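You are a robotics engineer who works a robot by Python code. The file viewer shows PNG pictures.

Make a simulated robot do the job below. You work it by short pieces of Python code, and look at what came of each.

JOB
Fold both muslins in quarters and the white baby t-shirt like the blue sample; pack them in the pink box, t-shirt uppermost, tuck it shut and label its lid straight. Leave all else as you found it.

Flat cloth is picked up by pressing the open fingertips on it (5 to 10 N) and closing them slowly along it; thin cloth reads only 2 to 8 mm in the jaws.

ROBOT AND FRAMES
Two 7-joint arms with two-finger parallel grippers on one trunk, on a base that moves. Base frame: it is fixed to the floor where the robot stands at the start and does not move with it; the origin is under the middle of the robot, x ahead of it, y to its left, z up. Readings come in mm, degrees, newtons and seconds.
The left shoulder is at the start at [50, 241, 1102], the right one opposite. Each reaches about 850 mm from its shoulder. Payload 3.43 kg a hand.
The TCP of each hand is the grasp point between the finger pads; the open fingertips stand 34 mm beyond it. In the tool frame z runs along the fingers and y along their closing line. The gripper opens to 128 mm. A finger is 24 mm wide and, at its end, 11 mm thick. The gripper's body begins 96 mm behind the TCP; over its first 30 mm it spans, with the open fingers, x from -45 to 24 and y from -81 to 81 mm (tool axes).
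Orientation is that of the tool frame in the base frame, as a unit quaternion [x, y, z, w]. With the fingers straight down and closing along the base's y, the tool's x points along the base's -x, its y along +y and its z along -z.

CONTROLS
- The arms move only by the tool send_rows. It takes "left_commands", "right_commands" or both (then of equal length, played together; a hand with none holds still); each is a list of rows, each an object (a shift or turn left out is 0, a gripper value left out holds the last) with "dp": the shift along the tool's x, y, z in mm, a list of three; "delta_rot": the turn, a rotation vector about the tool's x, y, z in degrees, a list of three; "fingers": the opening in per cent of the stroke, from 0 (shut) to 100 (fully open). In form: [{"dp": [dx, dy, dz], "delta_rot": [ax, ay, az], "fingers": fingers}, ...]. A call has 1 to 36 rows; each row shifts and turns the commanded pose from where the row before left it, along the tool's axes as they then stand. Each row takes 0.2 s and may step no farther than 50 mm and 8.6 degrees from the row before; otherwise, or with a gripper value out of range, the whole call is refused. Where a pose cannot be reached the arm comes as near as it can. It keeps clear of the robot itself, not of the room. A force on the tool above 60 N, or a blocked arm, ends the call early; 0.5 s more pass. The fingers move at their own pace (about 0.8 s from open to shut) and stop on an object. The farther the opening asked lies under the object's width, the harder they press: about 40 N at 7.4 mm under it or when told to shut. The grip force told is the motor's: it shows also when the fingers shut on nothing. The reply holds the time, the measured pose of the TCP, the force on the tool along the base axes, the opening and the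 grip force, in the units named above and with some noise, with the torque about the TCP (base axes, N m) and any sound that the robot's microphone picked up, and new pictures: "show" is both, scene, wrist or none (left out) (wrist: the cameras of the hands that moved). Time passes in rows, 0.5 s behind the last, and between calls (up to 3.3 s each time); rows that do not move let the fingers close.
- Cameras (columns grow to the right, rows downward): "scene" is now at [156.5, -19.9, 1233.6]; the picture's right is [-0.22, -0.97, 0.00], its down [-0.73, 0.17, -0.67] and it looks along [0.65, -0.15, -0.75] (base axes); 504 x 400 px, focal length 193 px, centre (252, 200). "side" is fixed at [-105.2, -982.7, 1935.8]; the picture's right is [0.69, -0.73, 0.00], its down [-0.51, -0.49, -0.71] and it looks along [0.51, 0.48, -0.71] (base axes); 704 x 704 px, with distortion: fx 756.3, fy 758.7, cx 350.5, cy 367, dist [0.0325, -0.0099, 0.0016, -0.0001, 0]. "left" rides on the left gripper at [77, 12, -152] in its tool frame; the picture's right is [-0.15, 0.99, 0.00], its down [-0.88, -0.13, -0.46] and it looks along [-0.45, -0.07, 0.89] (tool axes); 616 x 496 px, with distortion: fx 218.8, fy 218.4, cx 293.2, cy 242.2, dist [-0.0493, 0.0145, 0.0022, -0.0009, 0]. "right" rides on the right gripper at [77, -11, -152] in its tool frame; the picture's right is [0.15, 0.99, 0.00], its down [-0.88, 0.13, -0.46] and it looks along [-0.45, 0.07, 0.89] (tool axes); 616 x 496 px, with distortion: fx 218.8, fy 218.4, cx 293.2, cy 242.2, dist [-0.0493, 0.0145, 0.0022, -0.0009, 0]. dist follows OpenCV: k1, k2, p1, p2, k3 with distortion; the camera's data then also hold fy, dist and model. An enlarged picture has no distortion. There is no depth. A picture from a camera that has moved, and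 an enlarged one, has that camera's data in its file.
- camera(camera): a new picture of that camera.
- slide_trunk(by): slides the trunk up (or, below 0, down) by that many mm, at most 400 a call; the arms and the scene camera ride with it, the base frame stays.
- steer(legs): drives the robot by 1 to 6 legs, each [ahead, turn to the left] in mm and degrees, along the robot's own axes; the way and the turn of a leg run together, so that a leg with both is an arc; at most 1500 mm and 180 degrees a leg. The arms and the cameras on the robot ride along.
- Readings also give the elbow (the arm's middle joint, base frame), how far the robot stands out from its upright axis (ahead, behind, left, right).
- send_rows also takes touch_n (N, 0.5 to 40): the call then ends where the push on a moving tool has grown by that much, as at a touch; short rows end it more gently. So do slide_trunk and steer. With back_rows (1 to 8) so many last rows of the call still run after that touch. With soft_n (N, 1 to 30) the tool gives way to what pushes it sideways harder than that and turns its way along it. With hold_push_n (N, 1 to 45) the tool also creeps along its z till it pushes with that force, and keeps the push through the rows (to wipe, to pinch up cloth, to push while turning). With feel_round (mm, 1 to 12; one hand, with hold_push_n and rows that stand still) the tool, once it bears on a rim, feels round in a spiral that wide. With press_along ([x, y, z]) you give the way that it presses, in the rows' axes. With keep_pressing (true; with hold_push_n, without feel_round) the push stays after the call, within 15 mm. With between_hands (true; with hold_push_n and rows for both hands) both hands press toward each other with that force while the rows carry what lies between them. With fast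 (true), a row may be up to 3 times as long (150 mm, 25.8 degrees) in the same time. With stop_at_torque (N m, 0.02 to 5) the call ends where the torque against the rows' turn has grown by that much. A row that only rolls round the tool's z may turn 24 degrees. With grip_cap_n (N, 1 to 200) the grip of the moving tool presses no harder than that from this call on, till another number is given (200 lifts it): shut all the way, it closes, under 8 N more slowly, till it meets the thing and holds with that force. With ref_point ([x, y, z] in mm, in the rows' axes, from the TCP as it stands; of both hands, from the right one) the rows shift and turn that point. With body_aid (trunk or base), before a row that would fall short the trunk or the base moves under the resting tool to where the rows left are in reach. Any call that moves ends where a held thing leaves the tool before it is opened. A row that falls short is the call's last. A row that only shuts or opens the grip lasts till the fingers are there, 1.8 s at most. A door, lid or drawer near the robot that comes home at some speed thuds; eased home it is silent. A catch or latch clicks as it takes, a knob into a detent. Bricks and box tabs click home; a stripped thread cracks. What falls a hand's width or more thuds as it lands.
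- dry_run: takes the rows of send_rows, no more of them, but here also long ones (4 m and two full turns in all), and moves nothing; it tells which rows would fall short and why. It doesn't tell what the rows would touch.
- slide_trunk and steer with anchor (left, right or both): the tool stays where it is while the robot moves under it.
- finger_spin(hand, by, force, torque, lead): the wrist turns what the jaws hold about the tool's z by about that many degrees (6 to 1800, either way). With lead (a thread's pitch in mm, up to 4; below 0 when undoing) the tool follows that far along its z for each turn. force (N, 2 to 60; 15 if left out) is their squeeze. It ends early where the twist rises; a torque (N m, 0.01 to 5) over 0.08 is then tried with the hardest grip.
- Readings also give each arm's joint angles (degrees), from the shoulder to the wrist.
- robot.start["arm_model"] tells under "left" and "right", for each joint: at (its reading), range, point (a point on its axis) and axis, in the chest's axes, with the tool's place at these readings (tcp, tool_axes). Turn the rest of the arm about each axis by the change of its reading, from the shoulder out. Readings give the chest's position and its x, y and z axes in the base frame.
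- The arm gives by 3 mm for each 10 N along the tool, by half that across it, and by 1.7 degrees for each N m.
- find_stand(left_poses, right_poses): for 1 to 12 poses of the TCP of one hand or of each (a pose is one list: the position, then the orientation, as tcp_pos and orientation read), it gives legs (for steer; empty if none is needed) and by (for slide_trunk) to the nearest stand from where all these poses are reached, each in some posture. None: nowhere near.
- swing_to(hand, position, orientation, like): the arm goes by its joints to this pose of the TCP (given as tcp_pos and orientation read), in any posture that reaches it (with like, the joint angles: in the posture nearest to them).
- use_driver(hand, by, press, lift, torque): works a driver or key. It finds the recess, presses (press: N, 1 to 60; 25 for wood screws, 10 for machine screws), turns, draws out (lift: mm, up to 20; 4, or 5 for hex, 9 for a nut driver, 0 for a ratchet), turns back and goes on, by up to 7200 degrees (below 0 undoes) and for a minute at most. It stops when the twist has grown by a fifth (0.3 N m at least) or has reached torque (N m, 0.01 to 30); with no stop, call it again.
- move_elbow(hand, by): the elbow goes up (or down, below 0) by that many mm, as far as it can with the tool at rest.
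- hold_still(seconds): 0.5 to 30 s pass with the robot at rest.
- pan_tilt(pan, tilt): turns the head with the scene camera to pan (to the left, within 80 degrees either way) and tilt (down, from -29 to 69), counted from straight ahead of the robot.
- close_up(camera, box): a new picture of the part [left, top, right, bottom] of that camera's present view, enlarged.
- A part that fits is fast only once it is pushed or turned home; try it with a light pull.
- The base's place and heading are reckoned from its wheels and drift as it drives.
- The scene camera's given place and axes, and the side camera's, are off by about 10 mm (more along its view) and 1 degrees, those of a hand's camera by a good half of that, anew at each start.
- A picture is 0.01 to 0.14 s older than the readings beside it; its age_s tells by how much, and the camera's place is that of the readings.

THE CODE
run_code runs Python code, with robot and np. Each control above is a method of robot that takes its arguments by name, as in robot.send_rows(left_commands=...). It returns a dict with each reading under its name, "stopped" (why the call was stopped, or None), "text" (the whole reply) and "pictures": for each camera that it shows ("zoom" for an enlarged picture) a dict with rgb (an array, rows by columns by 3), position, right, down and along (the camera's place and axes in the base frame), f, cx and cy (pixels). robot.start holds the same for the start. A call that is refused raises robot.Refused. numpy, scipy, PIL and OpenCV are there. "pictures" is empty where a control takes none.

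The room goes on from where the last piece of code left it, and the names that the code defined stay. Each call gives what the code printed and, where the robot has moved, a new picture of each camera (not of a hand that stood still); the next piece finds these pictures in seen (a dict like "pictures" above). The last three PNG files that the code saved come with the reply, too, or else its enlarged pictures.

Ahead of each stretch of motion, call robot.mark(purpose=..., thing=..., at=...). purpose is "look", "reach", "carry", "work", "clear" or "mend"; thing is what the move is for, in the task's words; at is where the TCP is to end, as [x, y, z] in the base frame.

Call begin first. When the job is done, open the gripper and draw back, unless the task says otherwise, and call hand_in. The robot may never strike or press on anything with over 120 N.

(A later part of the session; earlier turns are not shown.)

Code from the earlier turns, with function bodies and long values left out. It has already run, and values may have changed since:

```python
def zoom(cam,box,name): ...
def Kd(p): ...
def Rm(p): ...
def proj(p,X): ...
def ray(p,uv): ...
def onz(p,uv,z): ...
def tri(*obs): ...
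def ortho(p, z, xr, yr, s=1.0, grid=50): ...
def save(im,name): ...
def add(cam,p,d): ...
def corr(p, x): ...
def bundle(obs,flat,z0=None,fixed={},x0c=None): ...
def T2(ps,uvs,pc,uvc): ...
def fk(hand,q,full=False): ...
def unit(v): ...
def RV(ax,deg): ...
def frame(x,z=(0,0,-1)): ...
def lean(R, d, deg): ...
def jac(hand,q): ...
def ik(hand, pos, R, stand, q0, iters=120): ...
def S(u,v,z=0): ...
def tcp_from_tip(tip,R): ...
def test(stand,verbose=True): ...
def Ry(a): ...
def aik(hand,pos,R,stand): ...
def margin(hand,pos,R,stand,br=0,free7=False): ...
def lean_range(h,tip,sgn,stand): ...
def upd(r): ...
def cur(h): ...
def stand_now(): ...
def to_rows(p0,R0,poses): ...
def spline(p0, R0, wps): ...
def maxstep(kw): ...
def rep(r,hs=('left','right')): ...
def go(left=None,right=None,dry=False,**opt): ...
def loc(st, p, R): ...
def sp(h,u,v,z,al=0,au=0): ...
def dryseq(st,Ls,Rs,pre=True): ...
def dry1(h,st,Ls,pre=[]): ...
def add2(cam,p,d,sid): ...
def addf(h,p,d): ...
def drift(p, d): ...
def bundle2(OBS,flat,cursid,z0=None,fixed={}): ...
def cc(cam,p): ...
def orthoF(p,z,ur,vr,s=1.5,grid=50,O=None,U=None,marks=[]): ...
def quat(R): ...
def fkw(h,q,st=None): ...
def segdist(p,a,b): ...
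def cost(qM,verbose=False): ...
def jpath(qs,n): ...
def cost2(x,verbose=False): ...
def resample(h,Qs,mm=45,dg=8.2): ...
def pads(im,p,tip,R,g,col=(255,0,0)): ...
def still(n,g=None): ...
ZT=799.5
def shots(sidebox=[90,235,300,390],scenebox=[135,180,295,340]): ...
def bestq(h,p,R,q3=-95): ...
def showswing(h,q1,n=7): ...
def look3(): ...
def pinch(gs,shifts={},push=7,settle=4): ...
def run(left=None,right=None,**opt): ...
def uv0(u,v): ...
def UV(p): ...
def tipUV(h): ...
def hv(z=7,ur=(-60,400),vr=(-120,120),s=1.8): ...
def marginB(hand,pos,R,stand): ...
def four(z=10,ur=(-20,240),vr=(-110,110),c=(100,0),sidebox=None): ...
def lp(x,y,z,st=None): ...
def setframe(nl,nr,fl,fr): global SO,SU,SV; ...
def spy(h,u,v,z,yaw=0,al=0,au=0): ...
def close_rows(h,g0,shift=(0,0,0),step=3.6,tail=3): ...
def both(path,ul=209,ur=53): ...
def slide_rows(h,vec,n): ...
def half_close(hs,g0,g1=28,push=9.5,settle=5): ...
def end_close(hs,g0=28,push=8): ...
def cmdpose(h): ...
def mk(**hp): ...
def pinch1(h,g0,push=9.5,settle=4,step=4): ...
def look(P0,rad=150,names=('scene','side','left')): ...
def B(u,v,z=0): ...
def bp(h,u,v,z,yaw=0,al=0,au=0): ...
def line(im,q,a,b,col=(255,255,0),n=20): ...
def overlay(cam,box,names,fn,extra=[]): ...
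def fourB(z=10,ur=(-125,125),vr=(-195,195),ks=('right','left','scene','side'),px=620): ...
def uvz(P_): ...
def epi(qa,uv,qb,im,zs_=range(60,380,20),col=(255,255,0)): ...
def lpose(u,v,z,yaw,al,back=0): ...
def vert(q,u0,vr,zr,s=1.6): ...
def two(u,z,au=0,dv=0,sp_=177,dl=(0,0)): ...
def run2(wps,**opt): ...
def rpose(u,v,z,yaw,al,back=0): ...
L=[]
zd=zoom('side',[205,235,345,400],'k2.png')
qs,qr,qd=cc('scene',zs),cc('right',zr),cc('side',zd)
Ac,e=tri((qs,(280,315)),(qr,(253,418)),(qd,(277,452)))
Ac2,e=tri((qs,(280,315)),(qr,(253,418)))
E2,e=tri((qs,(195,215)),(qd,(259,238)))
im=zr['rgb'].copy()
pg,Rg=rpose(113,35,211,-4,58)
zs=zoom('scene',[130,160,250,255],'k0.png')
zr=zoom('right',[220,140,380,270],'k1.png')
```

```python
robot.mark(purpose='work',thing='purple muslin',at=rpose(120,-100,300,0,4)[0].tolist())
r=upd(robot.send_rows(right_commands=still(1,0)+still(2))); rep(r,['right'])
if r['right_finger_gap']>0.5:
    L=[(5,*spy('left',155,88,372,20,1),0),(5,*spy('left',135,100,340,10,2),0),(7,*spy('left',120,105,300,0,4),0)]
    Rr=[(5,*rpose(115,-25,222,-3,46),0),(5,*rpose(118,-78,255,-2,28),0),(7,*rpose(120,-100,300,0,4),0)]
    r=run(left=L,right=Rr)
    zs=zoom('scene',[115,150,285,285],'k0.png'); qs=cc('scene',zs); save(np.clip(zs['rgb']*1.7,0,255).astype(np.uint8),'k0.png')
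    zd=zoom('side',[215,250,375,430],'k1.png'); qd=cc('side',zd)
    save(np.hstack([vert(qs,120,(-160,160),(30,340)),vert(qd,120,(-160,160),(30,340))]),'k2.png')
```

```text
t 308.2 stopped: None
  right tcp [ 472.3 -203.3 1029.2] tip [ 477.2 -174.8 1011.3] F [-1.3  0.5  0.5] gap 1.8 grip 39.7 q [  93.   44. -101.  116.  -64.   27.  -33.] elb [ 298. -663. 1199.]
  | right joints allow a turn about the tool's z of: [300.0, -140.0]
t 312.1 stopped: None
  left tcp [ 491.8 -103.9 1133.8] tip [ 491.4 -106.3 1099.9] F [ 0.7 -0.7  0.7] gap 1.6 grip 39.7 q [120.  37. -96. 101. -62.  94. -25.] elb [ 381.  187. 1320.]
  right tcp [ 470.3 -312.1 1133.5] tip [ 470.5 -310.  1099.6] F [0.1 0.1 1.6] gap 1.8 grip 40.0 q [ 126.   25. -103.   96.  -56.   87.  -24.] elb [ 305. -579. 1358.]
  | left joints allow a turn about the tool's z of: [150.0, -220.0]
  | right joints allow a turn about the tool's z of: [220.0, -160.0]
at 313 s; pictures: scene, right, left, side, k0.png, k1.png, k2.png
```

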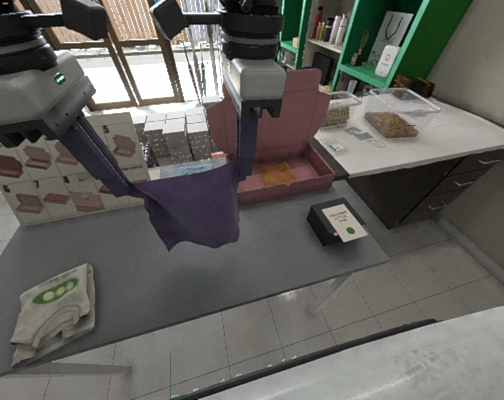

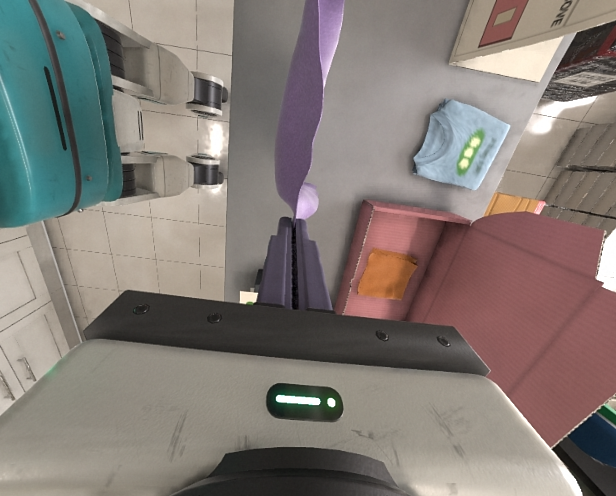

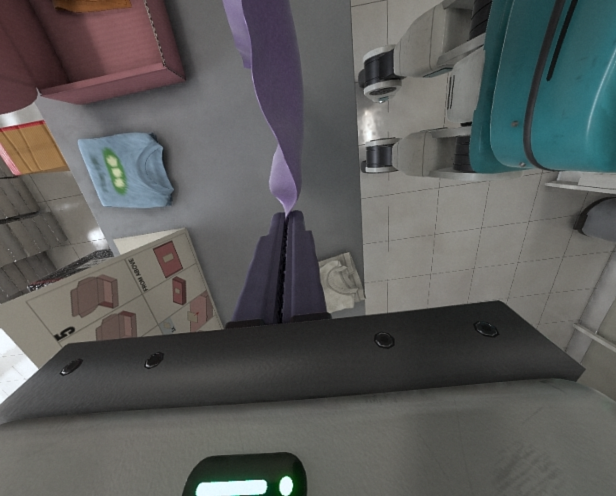

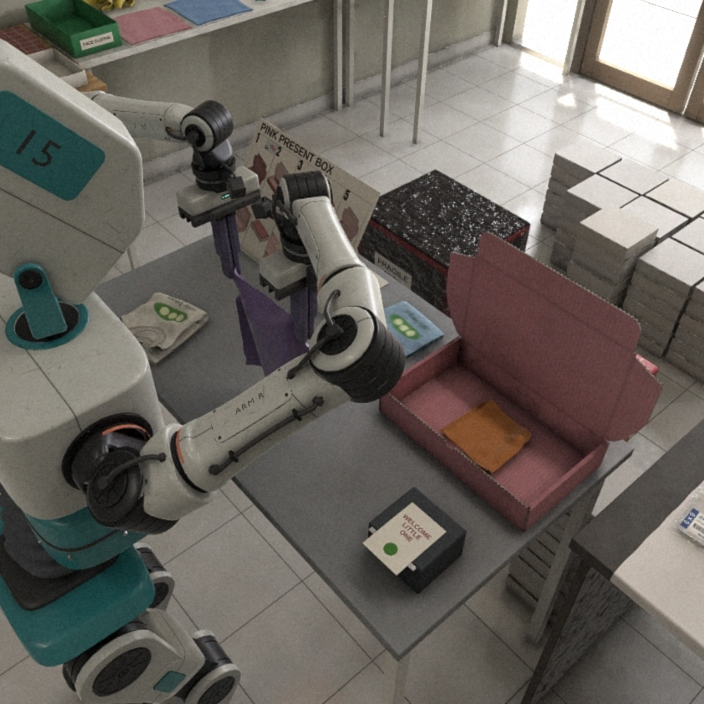

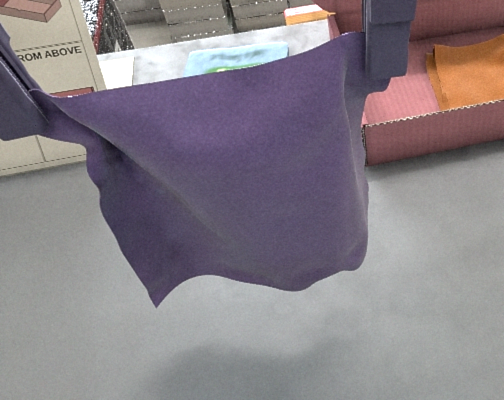

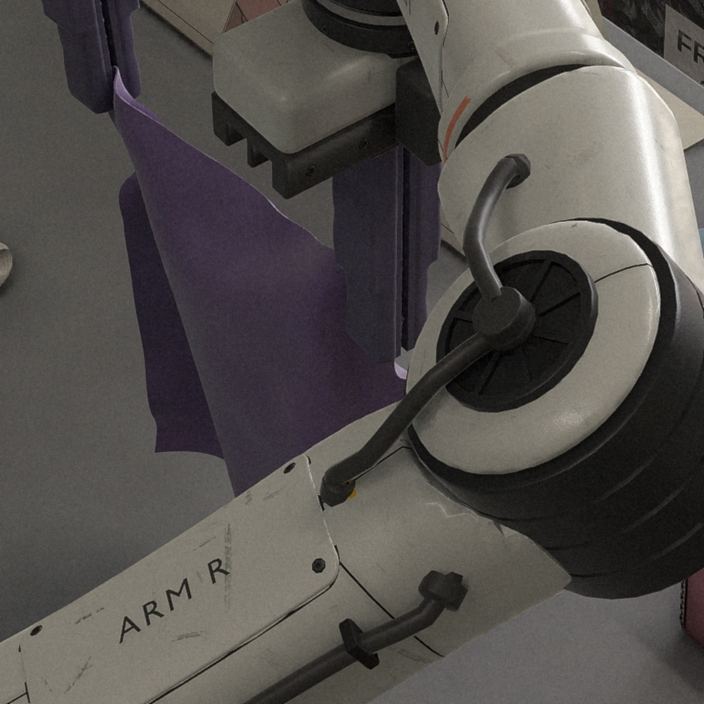

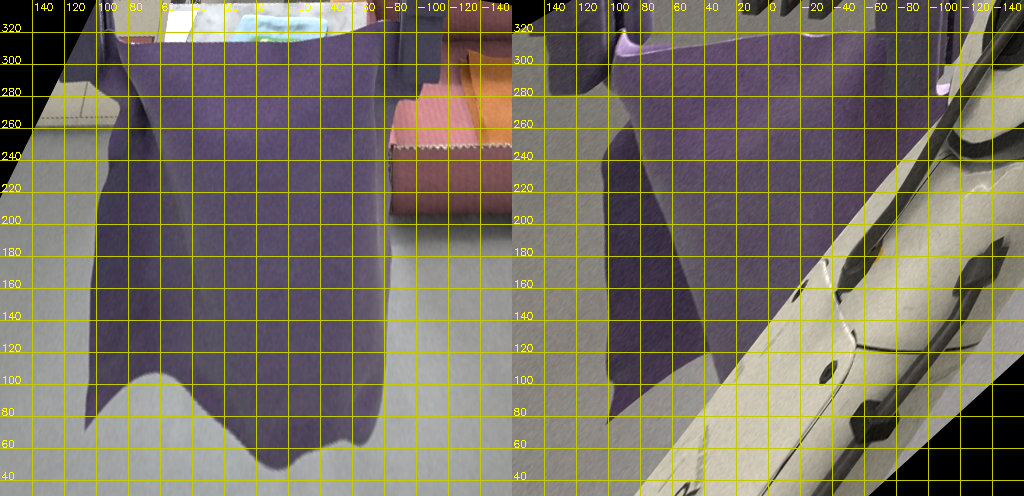

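```python
robot.mark(purpose='work',thing='purple muslin',at=rpose(120,-106,300,-18,0)[0].tolist())
r=run(left=[(5,*spy('left',120,109,300,0,1),0)],right=[(5,*rpose(120,-106,300,-18,0),0)])
zs=zoom('scene',[115,150,285,285],'k0.png'); qs=cc('scene',zs); save(np.clip(zs['rgb']*1.7,0,255).astype(np.uint8),'k0.png')
zl=zoom('left',[160,0,440,225],'k1.png')
zr=zoom('right',[160,0,460,240],'k2.png')
```

```text
t 314.3 stopped: None
  left tcp [ 492.4 -101.3 1133.3] tip [ 492.4 -101.7 1099.3] F [-0.4 -0.5 -1.1] gap 1.6 grip 40.1 q [121.  36. -97. 101. -63.  96. -24.] elb [ 383.  178. 1326.]
  right tcp [ 469.8 -316.9 1133.2] tip [ 469.9 -316.7 1099.2] F [0.8 0.2 0. ] gap 1.8 grip 39.9 q [ 129.   23. -108.   96.  -55.   87.   -7.] elb [ 301. -567. 1373.]
  | left joints allow a turn about the tool's z of: [150.0, -220.0]
  | right joints allow a turn about the tool's z of: [200.0, -170.0]
at 315 s; pictures: scene, right, left, side, k0.png, k1.png, k2.png
```

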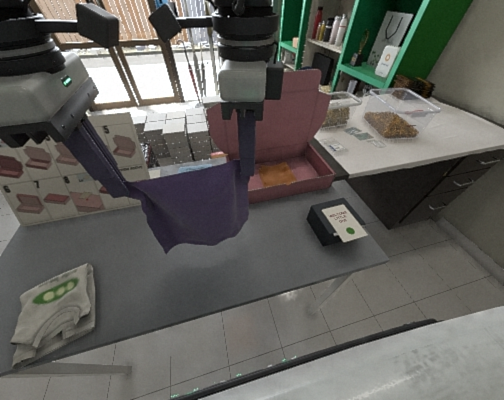

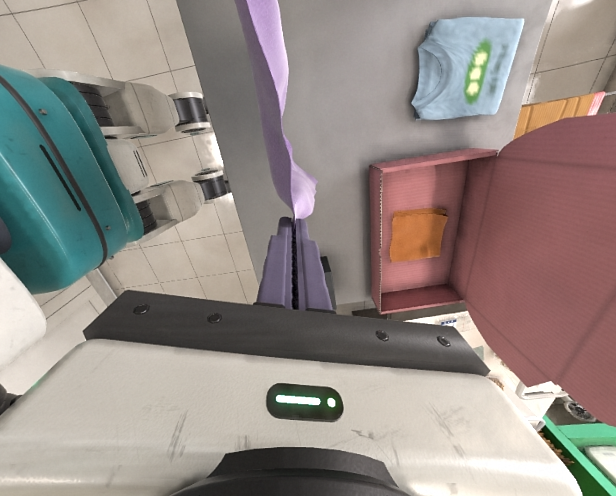

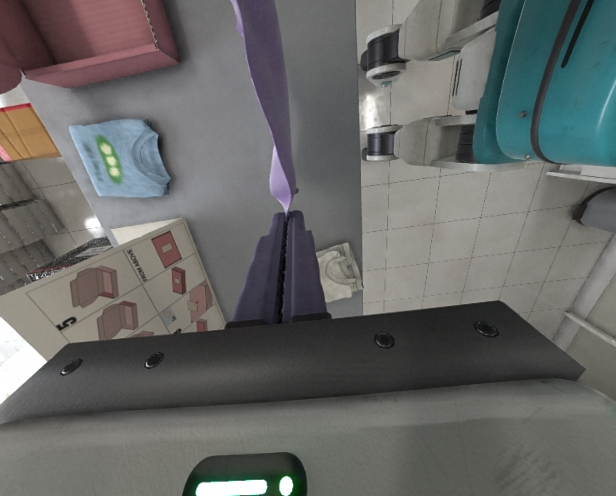

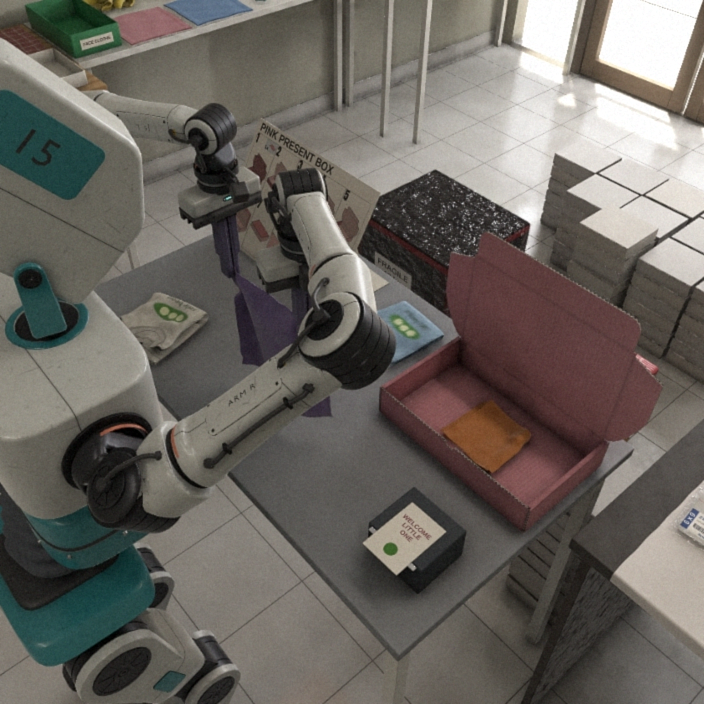

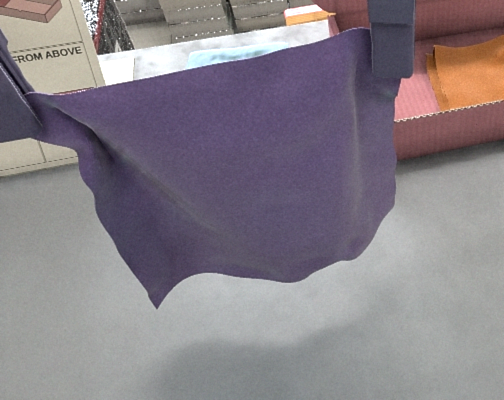

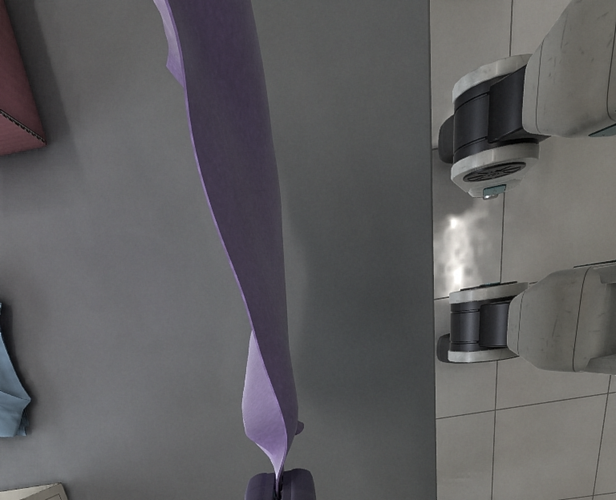

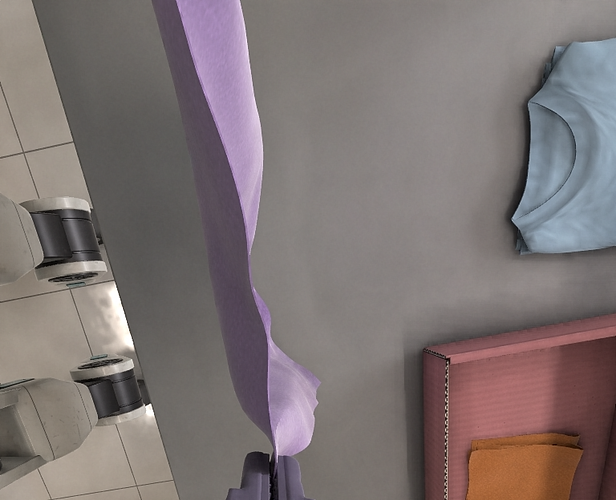

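```python
def two(u,z,au=0,dv=0,sp_=221,dl=(0,0),yr=-10,yl=0): 
    return spy('left',u+dl[0],1.5+dv+sp_/2,z+dl[1],yl,2,au), spy('right',u,1.5+dv-sp_/2,z,yr,-2,au)
robot.mark(purpose='work',thing='purple muslin',at=two(215,100)[1][0].tolist())
r=run2([(8,two(-50,288,10,yr=-18),0),(3,two(-78,255,15,yr=-18),0),(5,two(-62,165,14,yr=-15),0),(5,two(10,120,8),0),(6,two(120,104,2,yr=-5),0),(6,two(215,100,0,yr=0),0)])
P=four(3,(0,260),(-150,150))
```

```text
t 321.8 stopped: None
  left tcp [ 585.9 -108.5  934.2] tip [ 586.1 -109.7  900.2] F [ 0.4 -1.1  0.4] gap 1.6 grip 39.8 q [ 101.   30. -110.   88.  -78.   74.  -35.] elb [ 427.  147. 1238.]
  right tcp [ 562.6 -329.7  933.3] tip [ 562.6 -328.4  899.3] F [0.5 0.  0.8] gap 1.8 grip 39.8 q [ 105.   18. -117.   81.  -70.   69.  -34.] elb [ 367. -547. 1262.]
  | left joints allow a turn about the tool's z of: [130.0, -220.0]
  | right joints allow a turn about the tool's z of: [220.0, -140.0]
at 322 s; pictures: scene, right, left, side, k1.png, k2.png, o1.png
```

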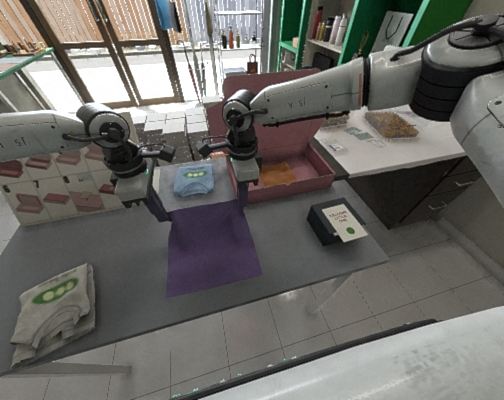

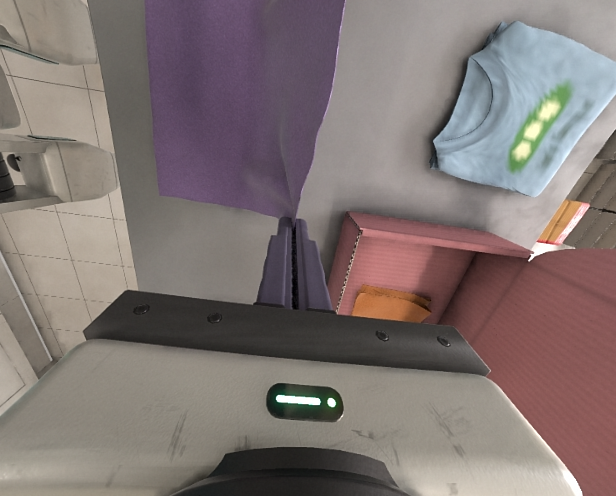

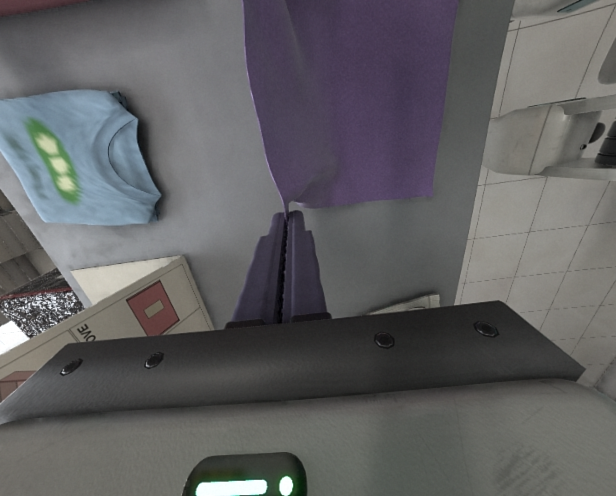

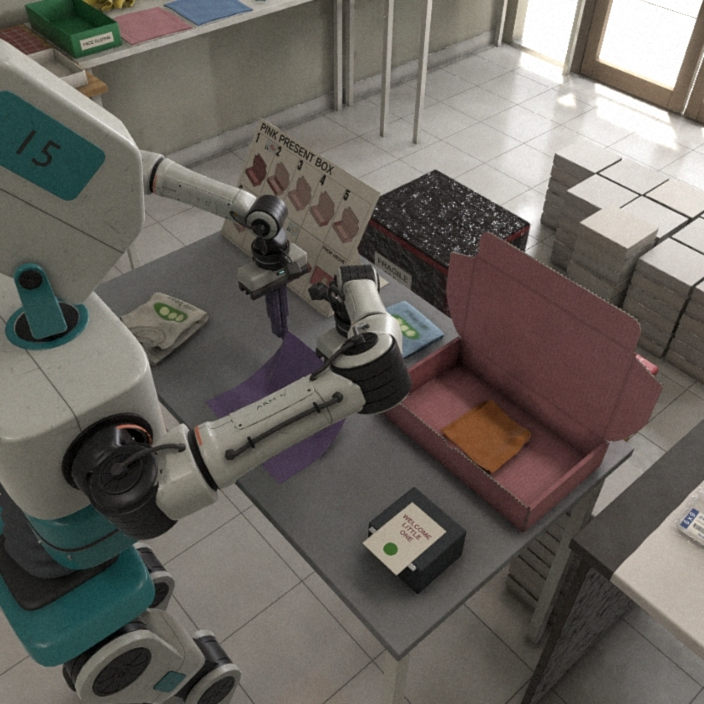

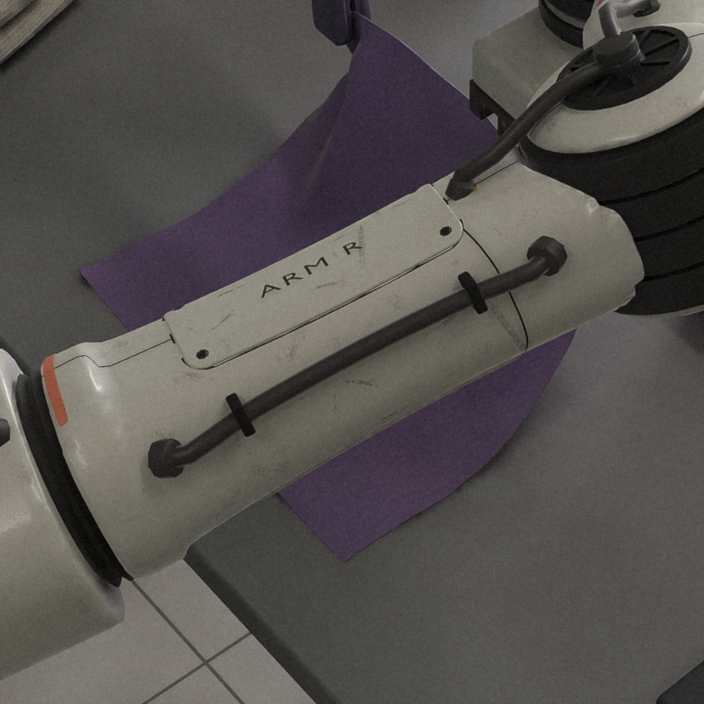

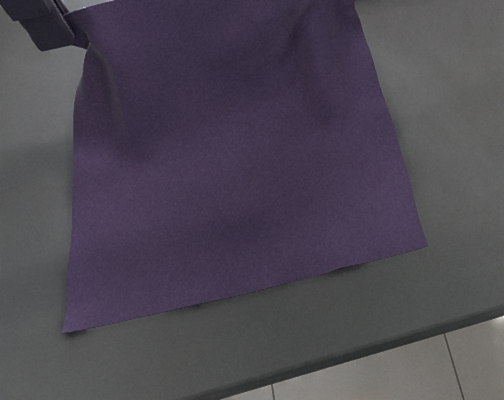

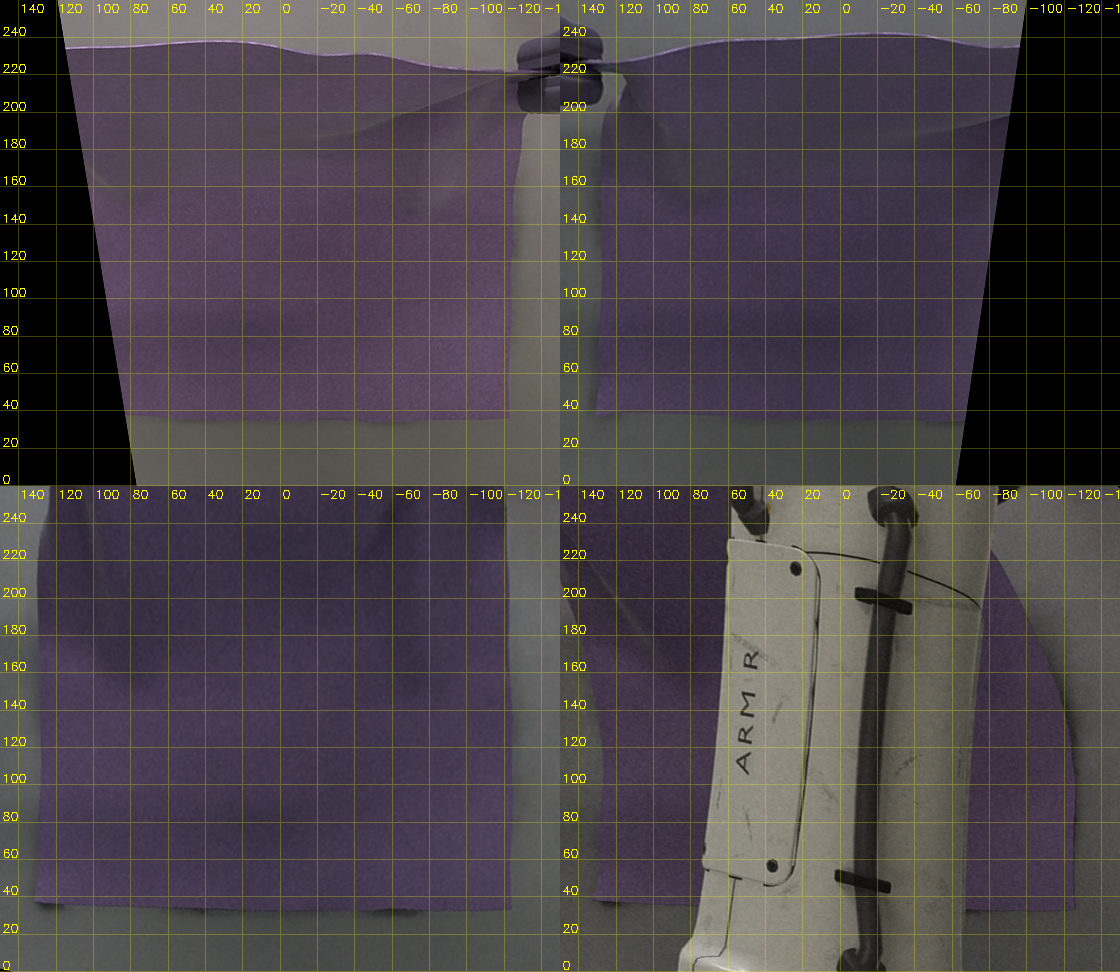

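```python
robot.mark(purpose='work',thing='purple muslin',at=two(60,14,-24,2,229,yr=0)[1][0].tolist())
r=run2([(4,two(168,102,-4,1,225,yr=0),0),(4,two(124,84,-12,2,228,yr=0),0),(4,two(87,52,-19,2,229,yr=0),0),(4,two(60,14,-24,2,229,yr=0),0)])
P=four(4,(0,220),(-150,150))
```

```text
t 326.0 stopped: None
  left tcp [420.3 -84.6 845.6] tip [433.7 -87.3 814.5] F [ 1.2 -0.8 -0.5] gap 1.6 grip 39.8 q [  92.   39. -126.  139. -141.   73.   24.] elb [ 410.  194. 1189.]
  right tcp [ 396.  -314.1  844.1] tip [ 409.8 -314.4  813. ] F [ 1.6  0.7 -0.9] gap 1.8 grip 39.7 q [ 104.   14. -133.  133. -133.   65.   42.] elb [ 374. -533. 1249.]
  | left joints allow a turn about the tool's z of: [210.0, -200.0]
  | right joints allow a turn about the tool's z of: [190.0, -230.0]
at 326 s; pictures: scene, right, left, side, k1.png, k2.png, o1.png
```

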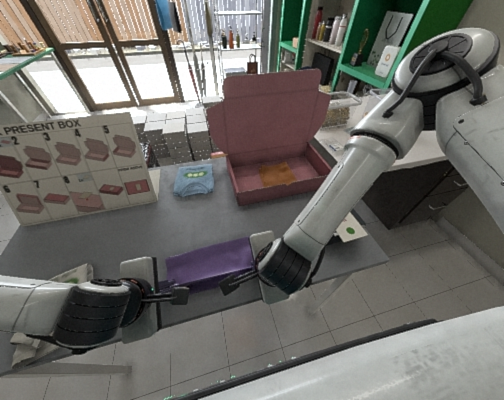

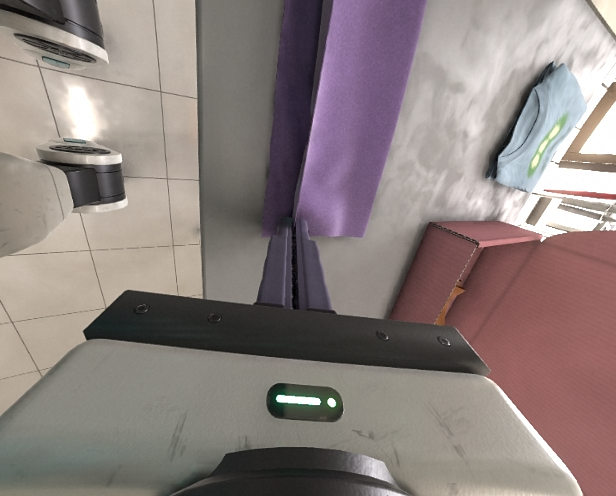

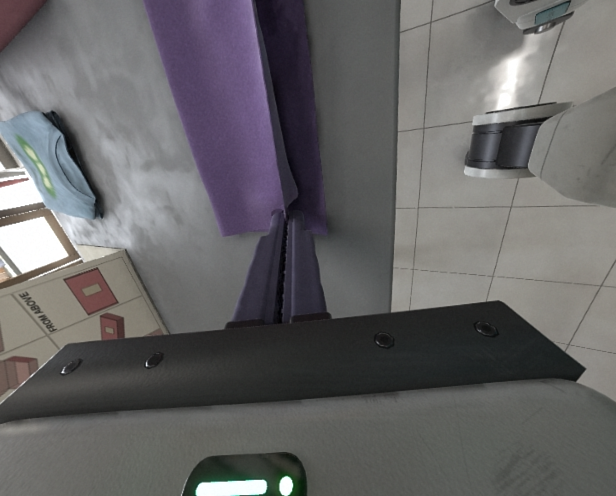

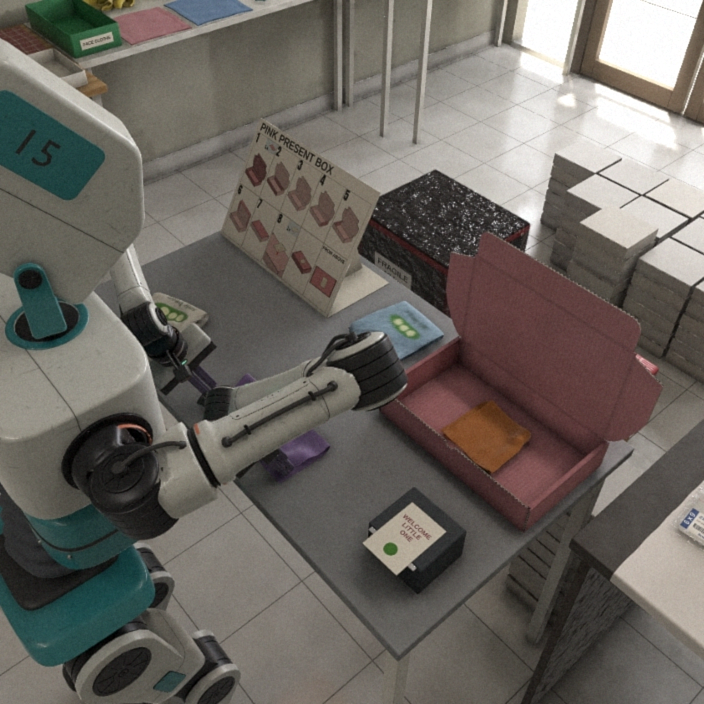

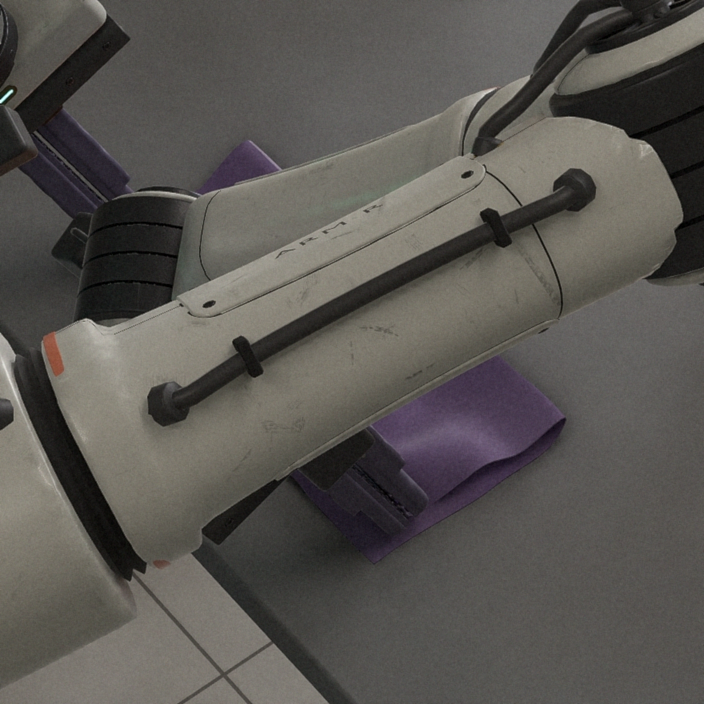

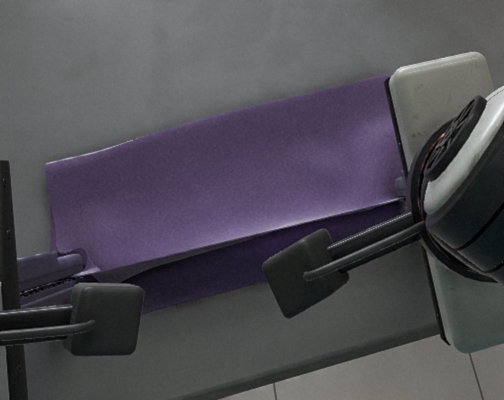

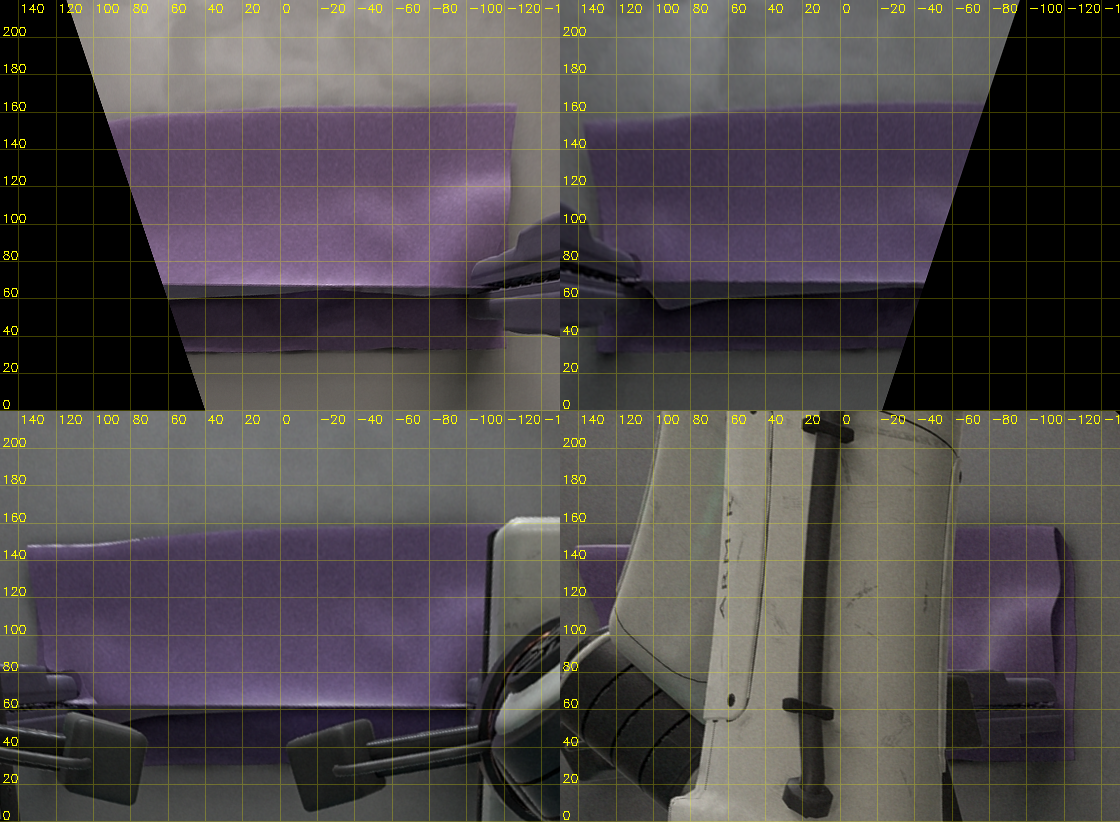

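```python
robot.mark(purpose='clear',thing='purple muslin',at=spy('right',95,3,70,-90)[0].tolist())
l1,r1=two(57,14,-24,2,229,dl=(2,0),yr=0); l2,r2=two(53,17,-23,2,229,dl=(2,0),yr=0); l3,r3=two(50,55,-12,2,245,yr=0)
r=run(left=[(1,*l1,0),(3,*l2,16),(4,*l3,24),(6,*sp('left',100,220,120,8,0),40),(7,*sp('left',150,270,135,12,0),40)],
      right=[(1,*r1,0),(3,*r2,16),(4,*r3,24),(6,*spy('right',80,-70,85,-42,0,-4),60),(7,*spy('right',95,3,70,-90),76)])
P=four(4,(0,200),(-150,150))
```

```text
t 330.7 stopped: None
  left tcp [540.3  61.3 967.6] tip [539.5  54.2 934.4] F [ 0.2 -0.5 -0.6] gap 39.8 grip 0.1 q [ 111.   64. -115.  102.  -72.   75.  -56.] elb [ 312.  295. 1237.]
  right tcp [ 455.9 -205.2  903. ] tip [ 456.  -205.3  869. ] F [-0.1 -0.4  0.6] gap 75.9 grip 0.2 q [ 107.    2. -118.   95.  -74.   62.   85.] elb [ 383. -463. 1273.]
  | left joints allow a turn about the tool's z of: [110.0, -230.0]
  | right joints allow a turn about the tool's z of: [100.0, -250.0]
at 331 s; pictures: scene, right, left, side, k1.png, k2.png, o1.png
```

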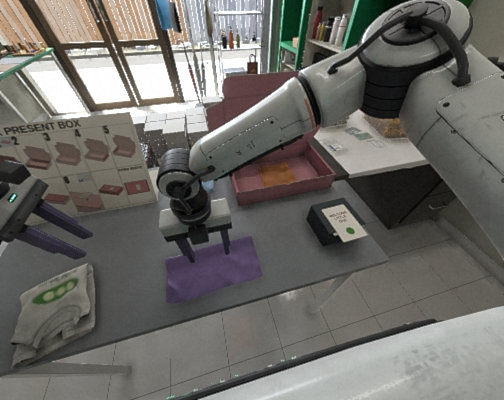

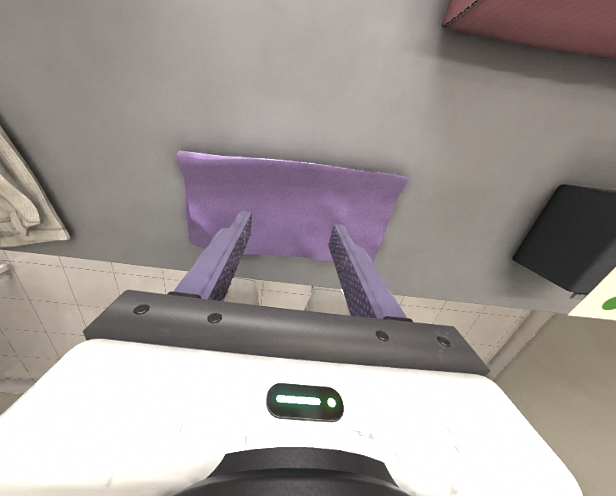

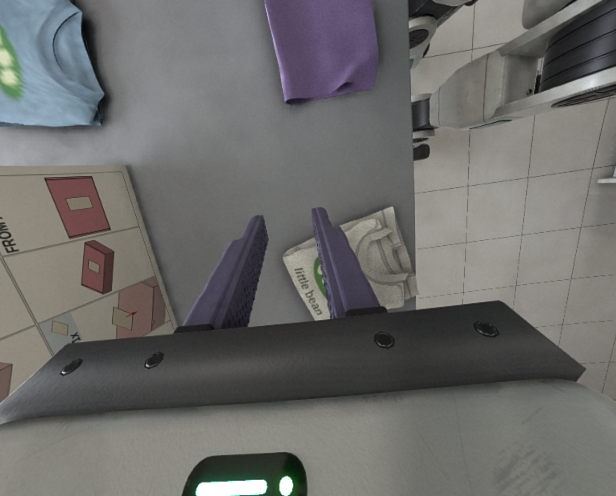

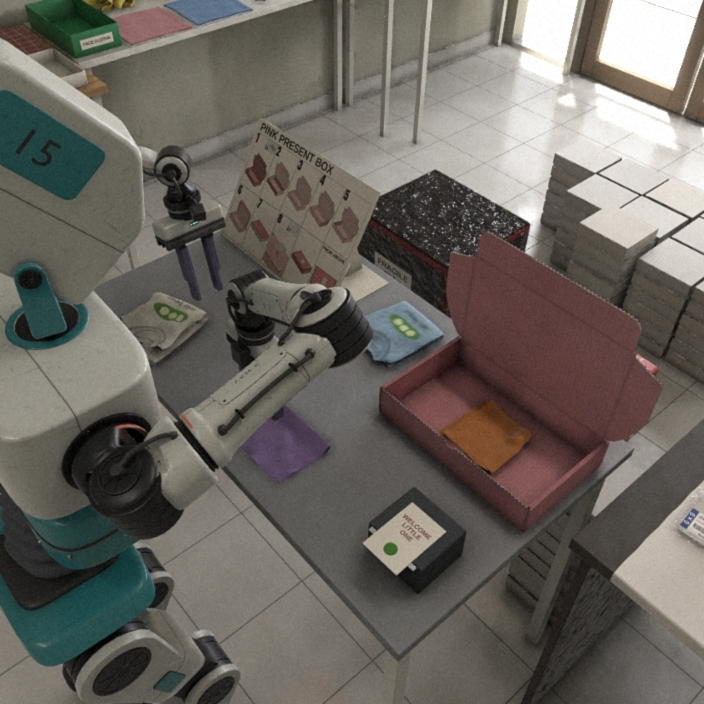

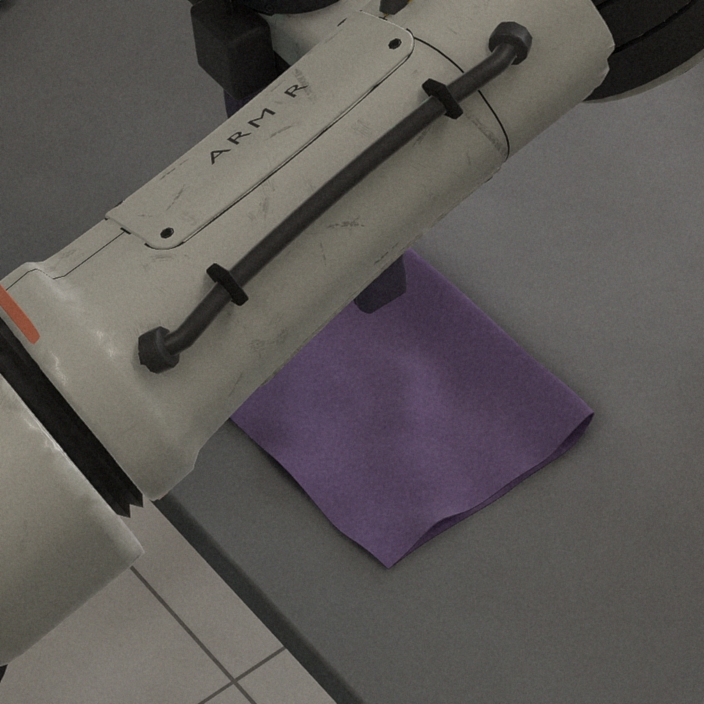

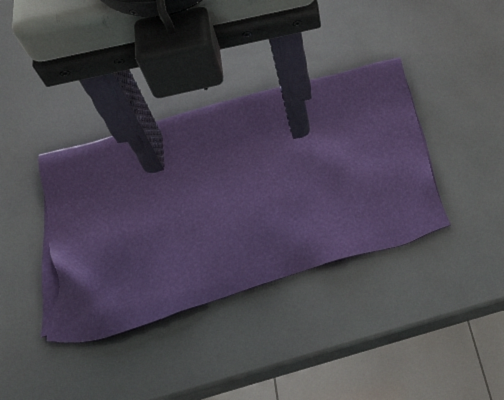

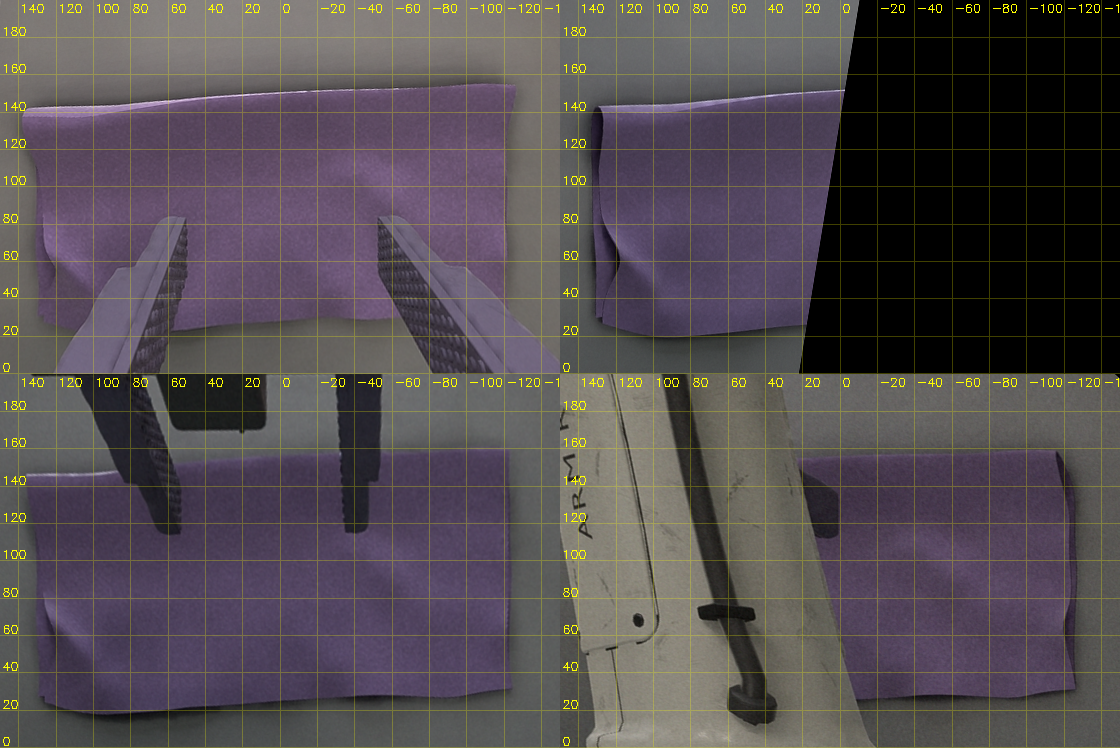

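```python
robot.mark(purpose='reach',thing='purple muslin',at=spy('right',86,3.5,3,-87.5)[0].tolist())
r=run(right=[(3,*spy('right',88,3.5,25,-88),76),(3,*spy('right',86,3.5,6,-87.5),76)])
robot.mark(purpose='work',thing='purple muslin',at=spy('right',86,3.5,3,-87.5)[0].tolist())
r=pinch1('right',76,push=9.5,settle=4)
Pc=look(S(88,3,15),150,('scene','side','right'))
```

```text
t 332.1 stopped: None
  right tcp [ 447.5 -202.7  840.3] tip [ 447.3 -202.5  806.3] F [0.1 0.  1. ] gap 75.9 grip 0.1 q [ 100.   -1. -123.   93.  -80.   57.   85.] elb [ 392. -452. 1236.]
  | right joints allow a turn about the tool's z of: [90.0, -250.0]
t 340.5 stopped: None
  right tcp [ 447.7 -202.8  836.4] tip [ 447.8 -202.6  802.4] F [-0.1  0.2  9.8] gap 2.5 grip 38.8 q [ 100.   -1. -123.   93.  -81.   56.   85.] elb [ 392. -452. 1234.]
  | right joints allow a turn about the tool's z of: [90.0, -250.0]
at 341 s; pictures: scene, right, side, k0.png, k1.png, k2.png
```

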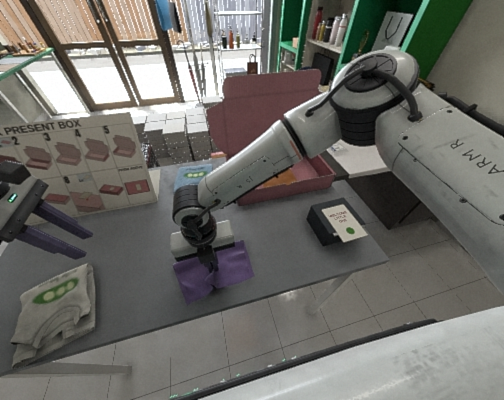

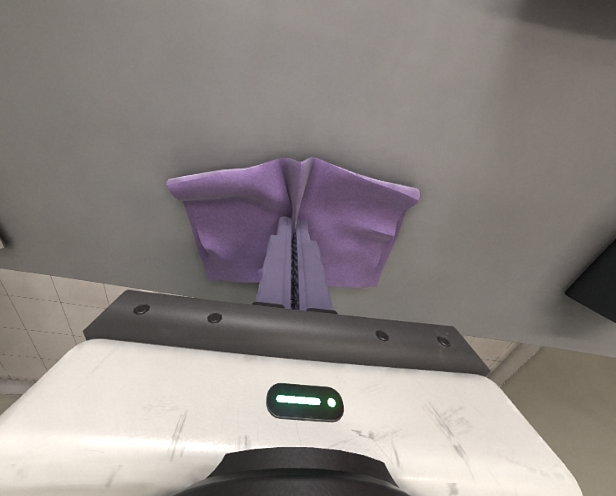

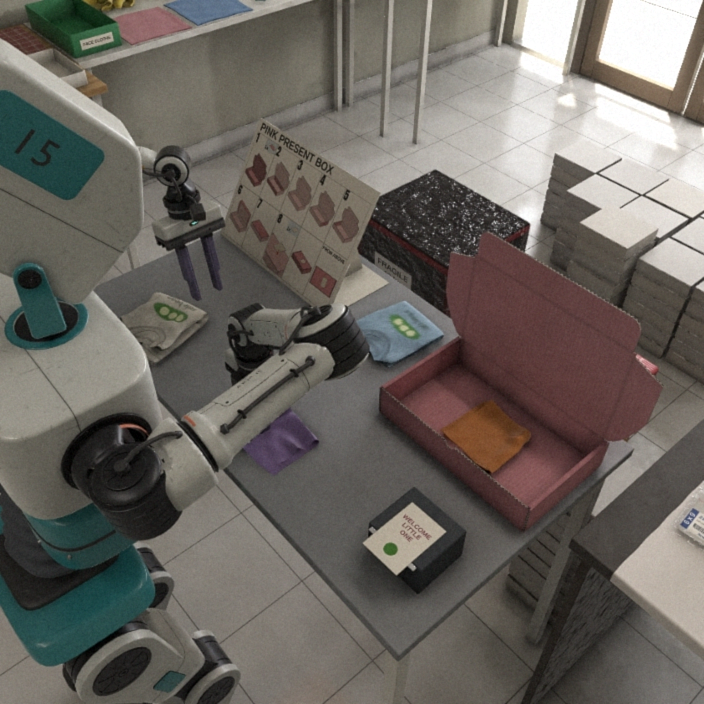

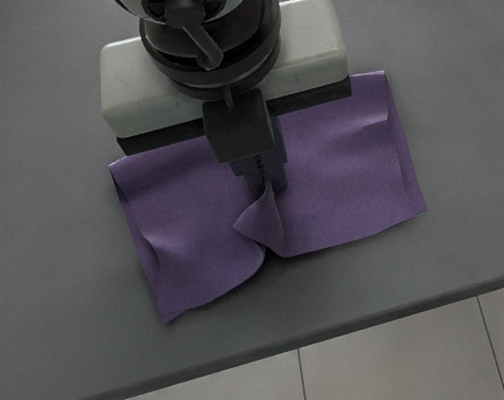

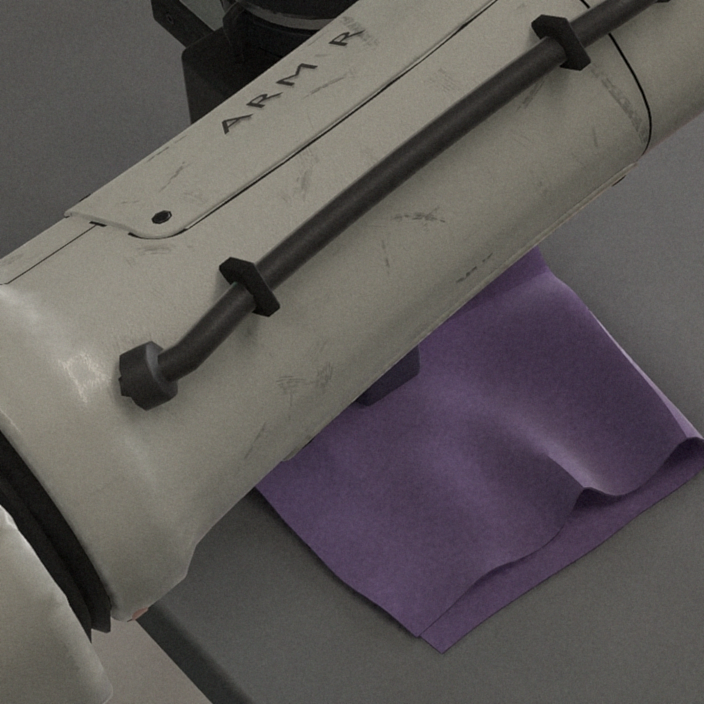

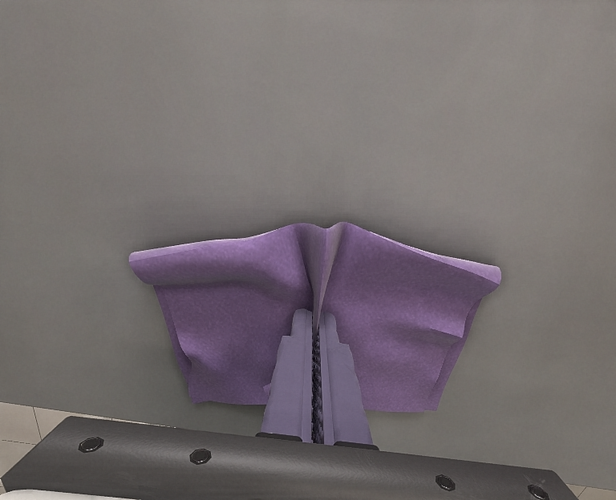

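```python
robot.mark(purpose='carry',thing='purple muslin',at=spy('right',86,3.5,62,-87.5)[0].tolist())
r=run(right=[(2,*spy('right',86,3.5,10,-87.5),0),(5,*spy('right',86,3.5,62,-87.5),0)])
Pc=look(S(88,3,25),140,('scene','left','right'))
```

```text
t 342.4 stopped: None
  right tcp [ 447.6 -203.9  894.9] tip [ 447.3 -203.9  860.9] F [-0.8  0.7  1.2] gap 2.5 grip 39.5 q [ 106.    2. -118.   96.  -75.   62.   84.] elb [ 385. -465. 1266.]
  | right joints allow a turn about the tool's z of: [100.0, -250.0]
at 342 s; pictures: scene, right, side, k0.png, k1.png, k2.png
```

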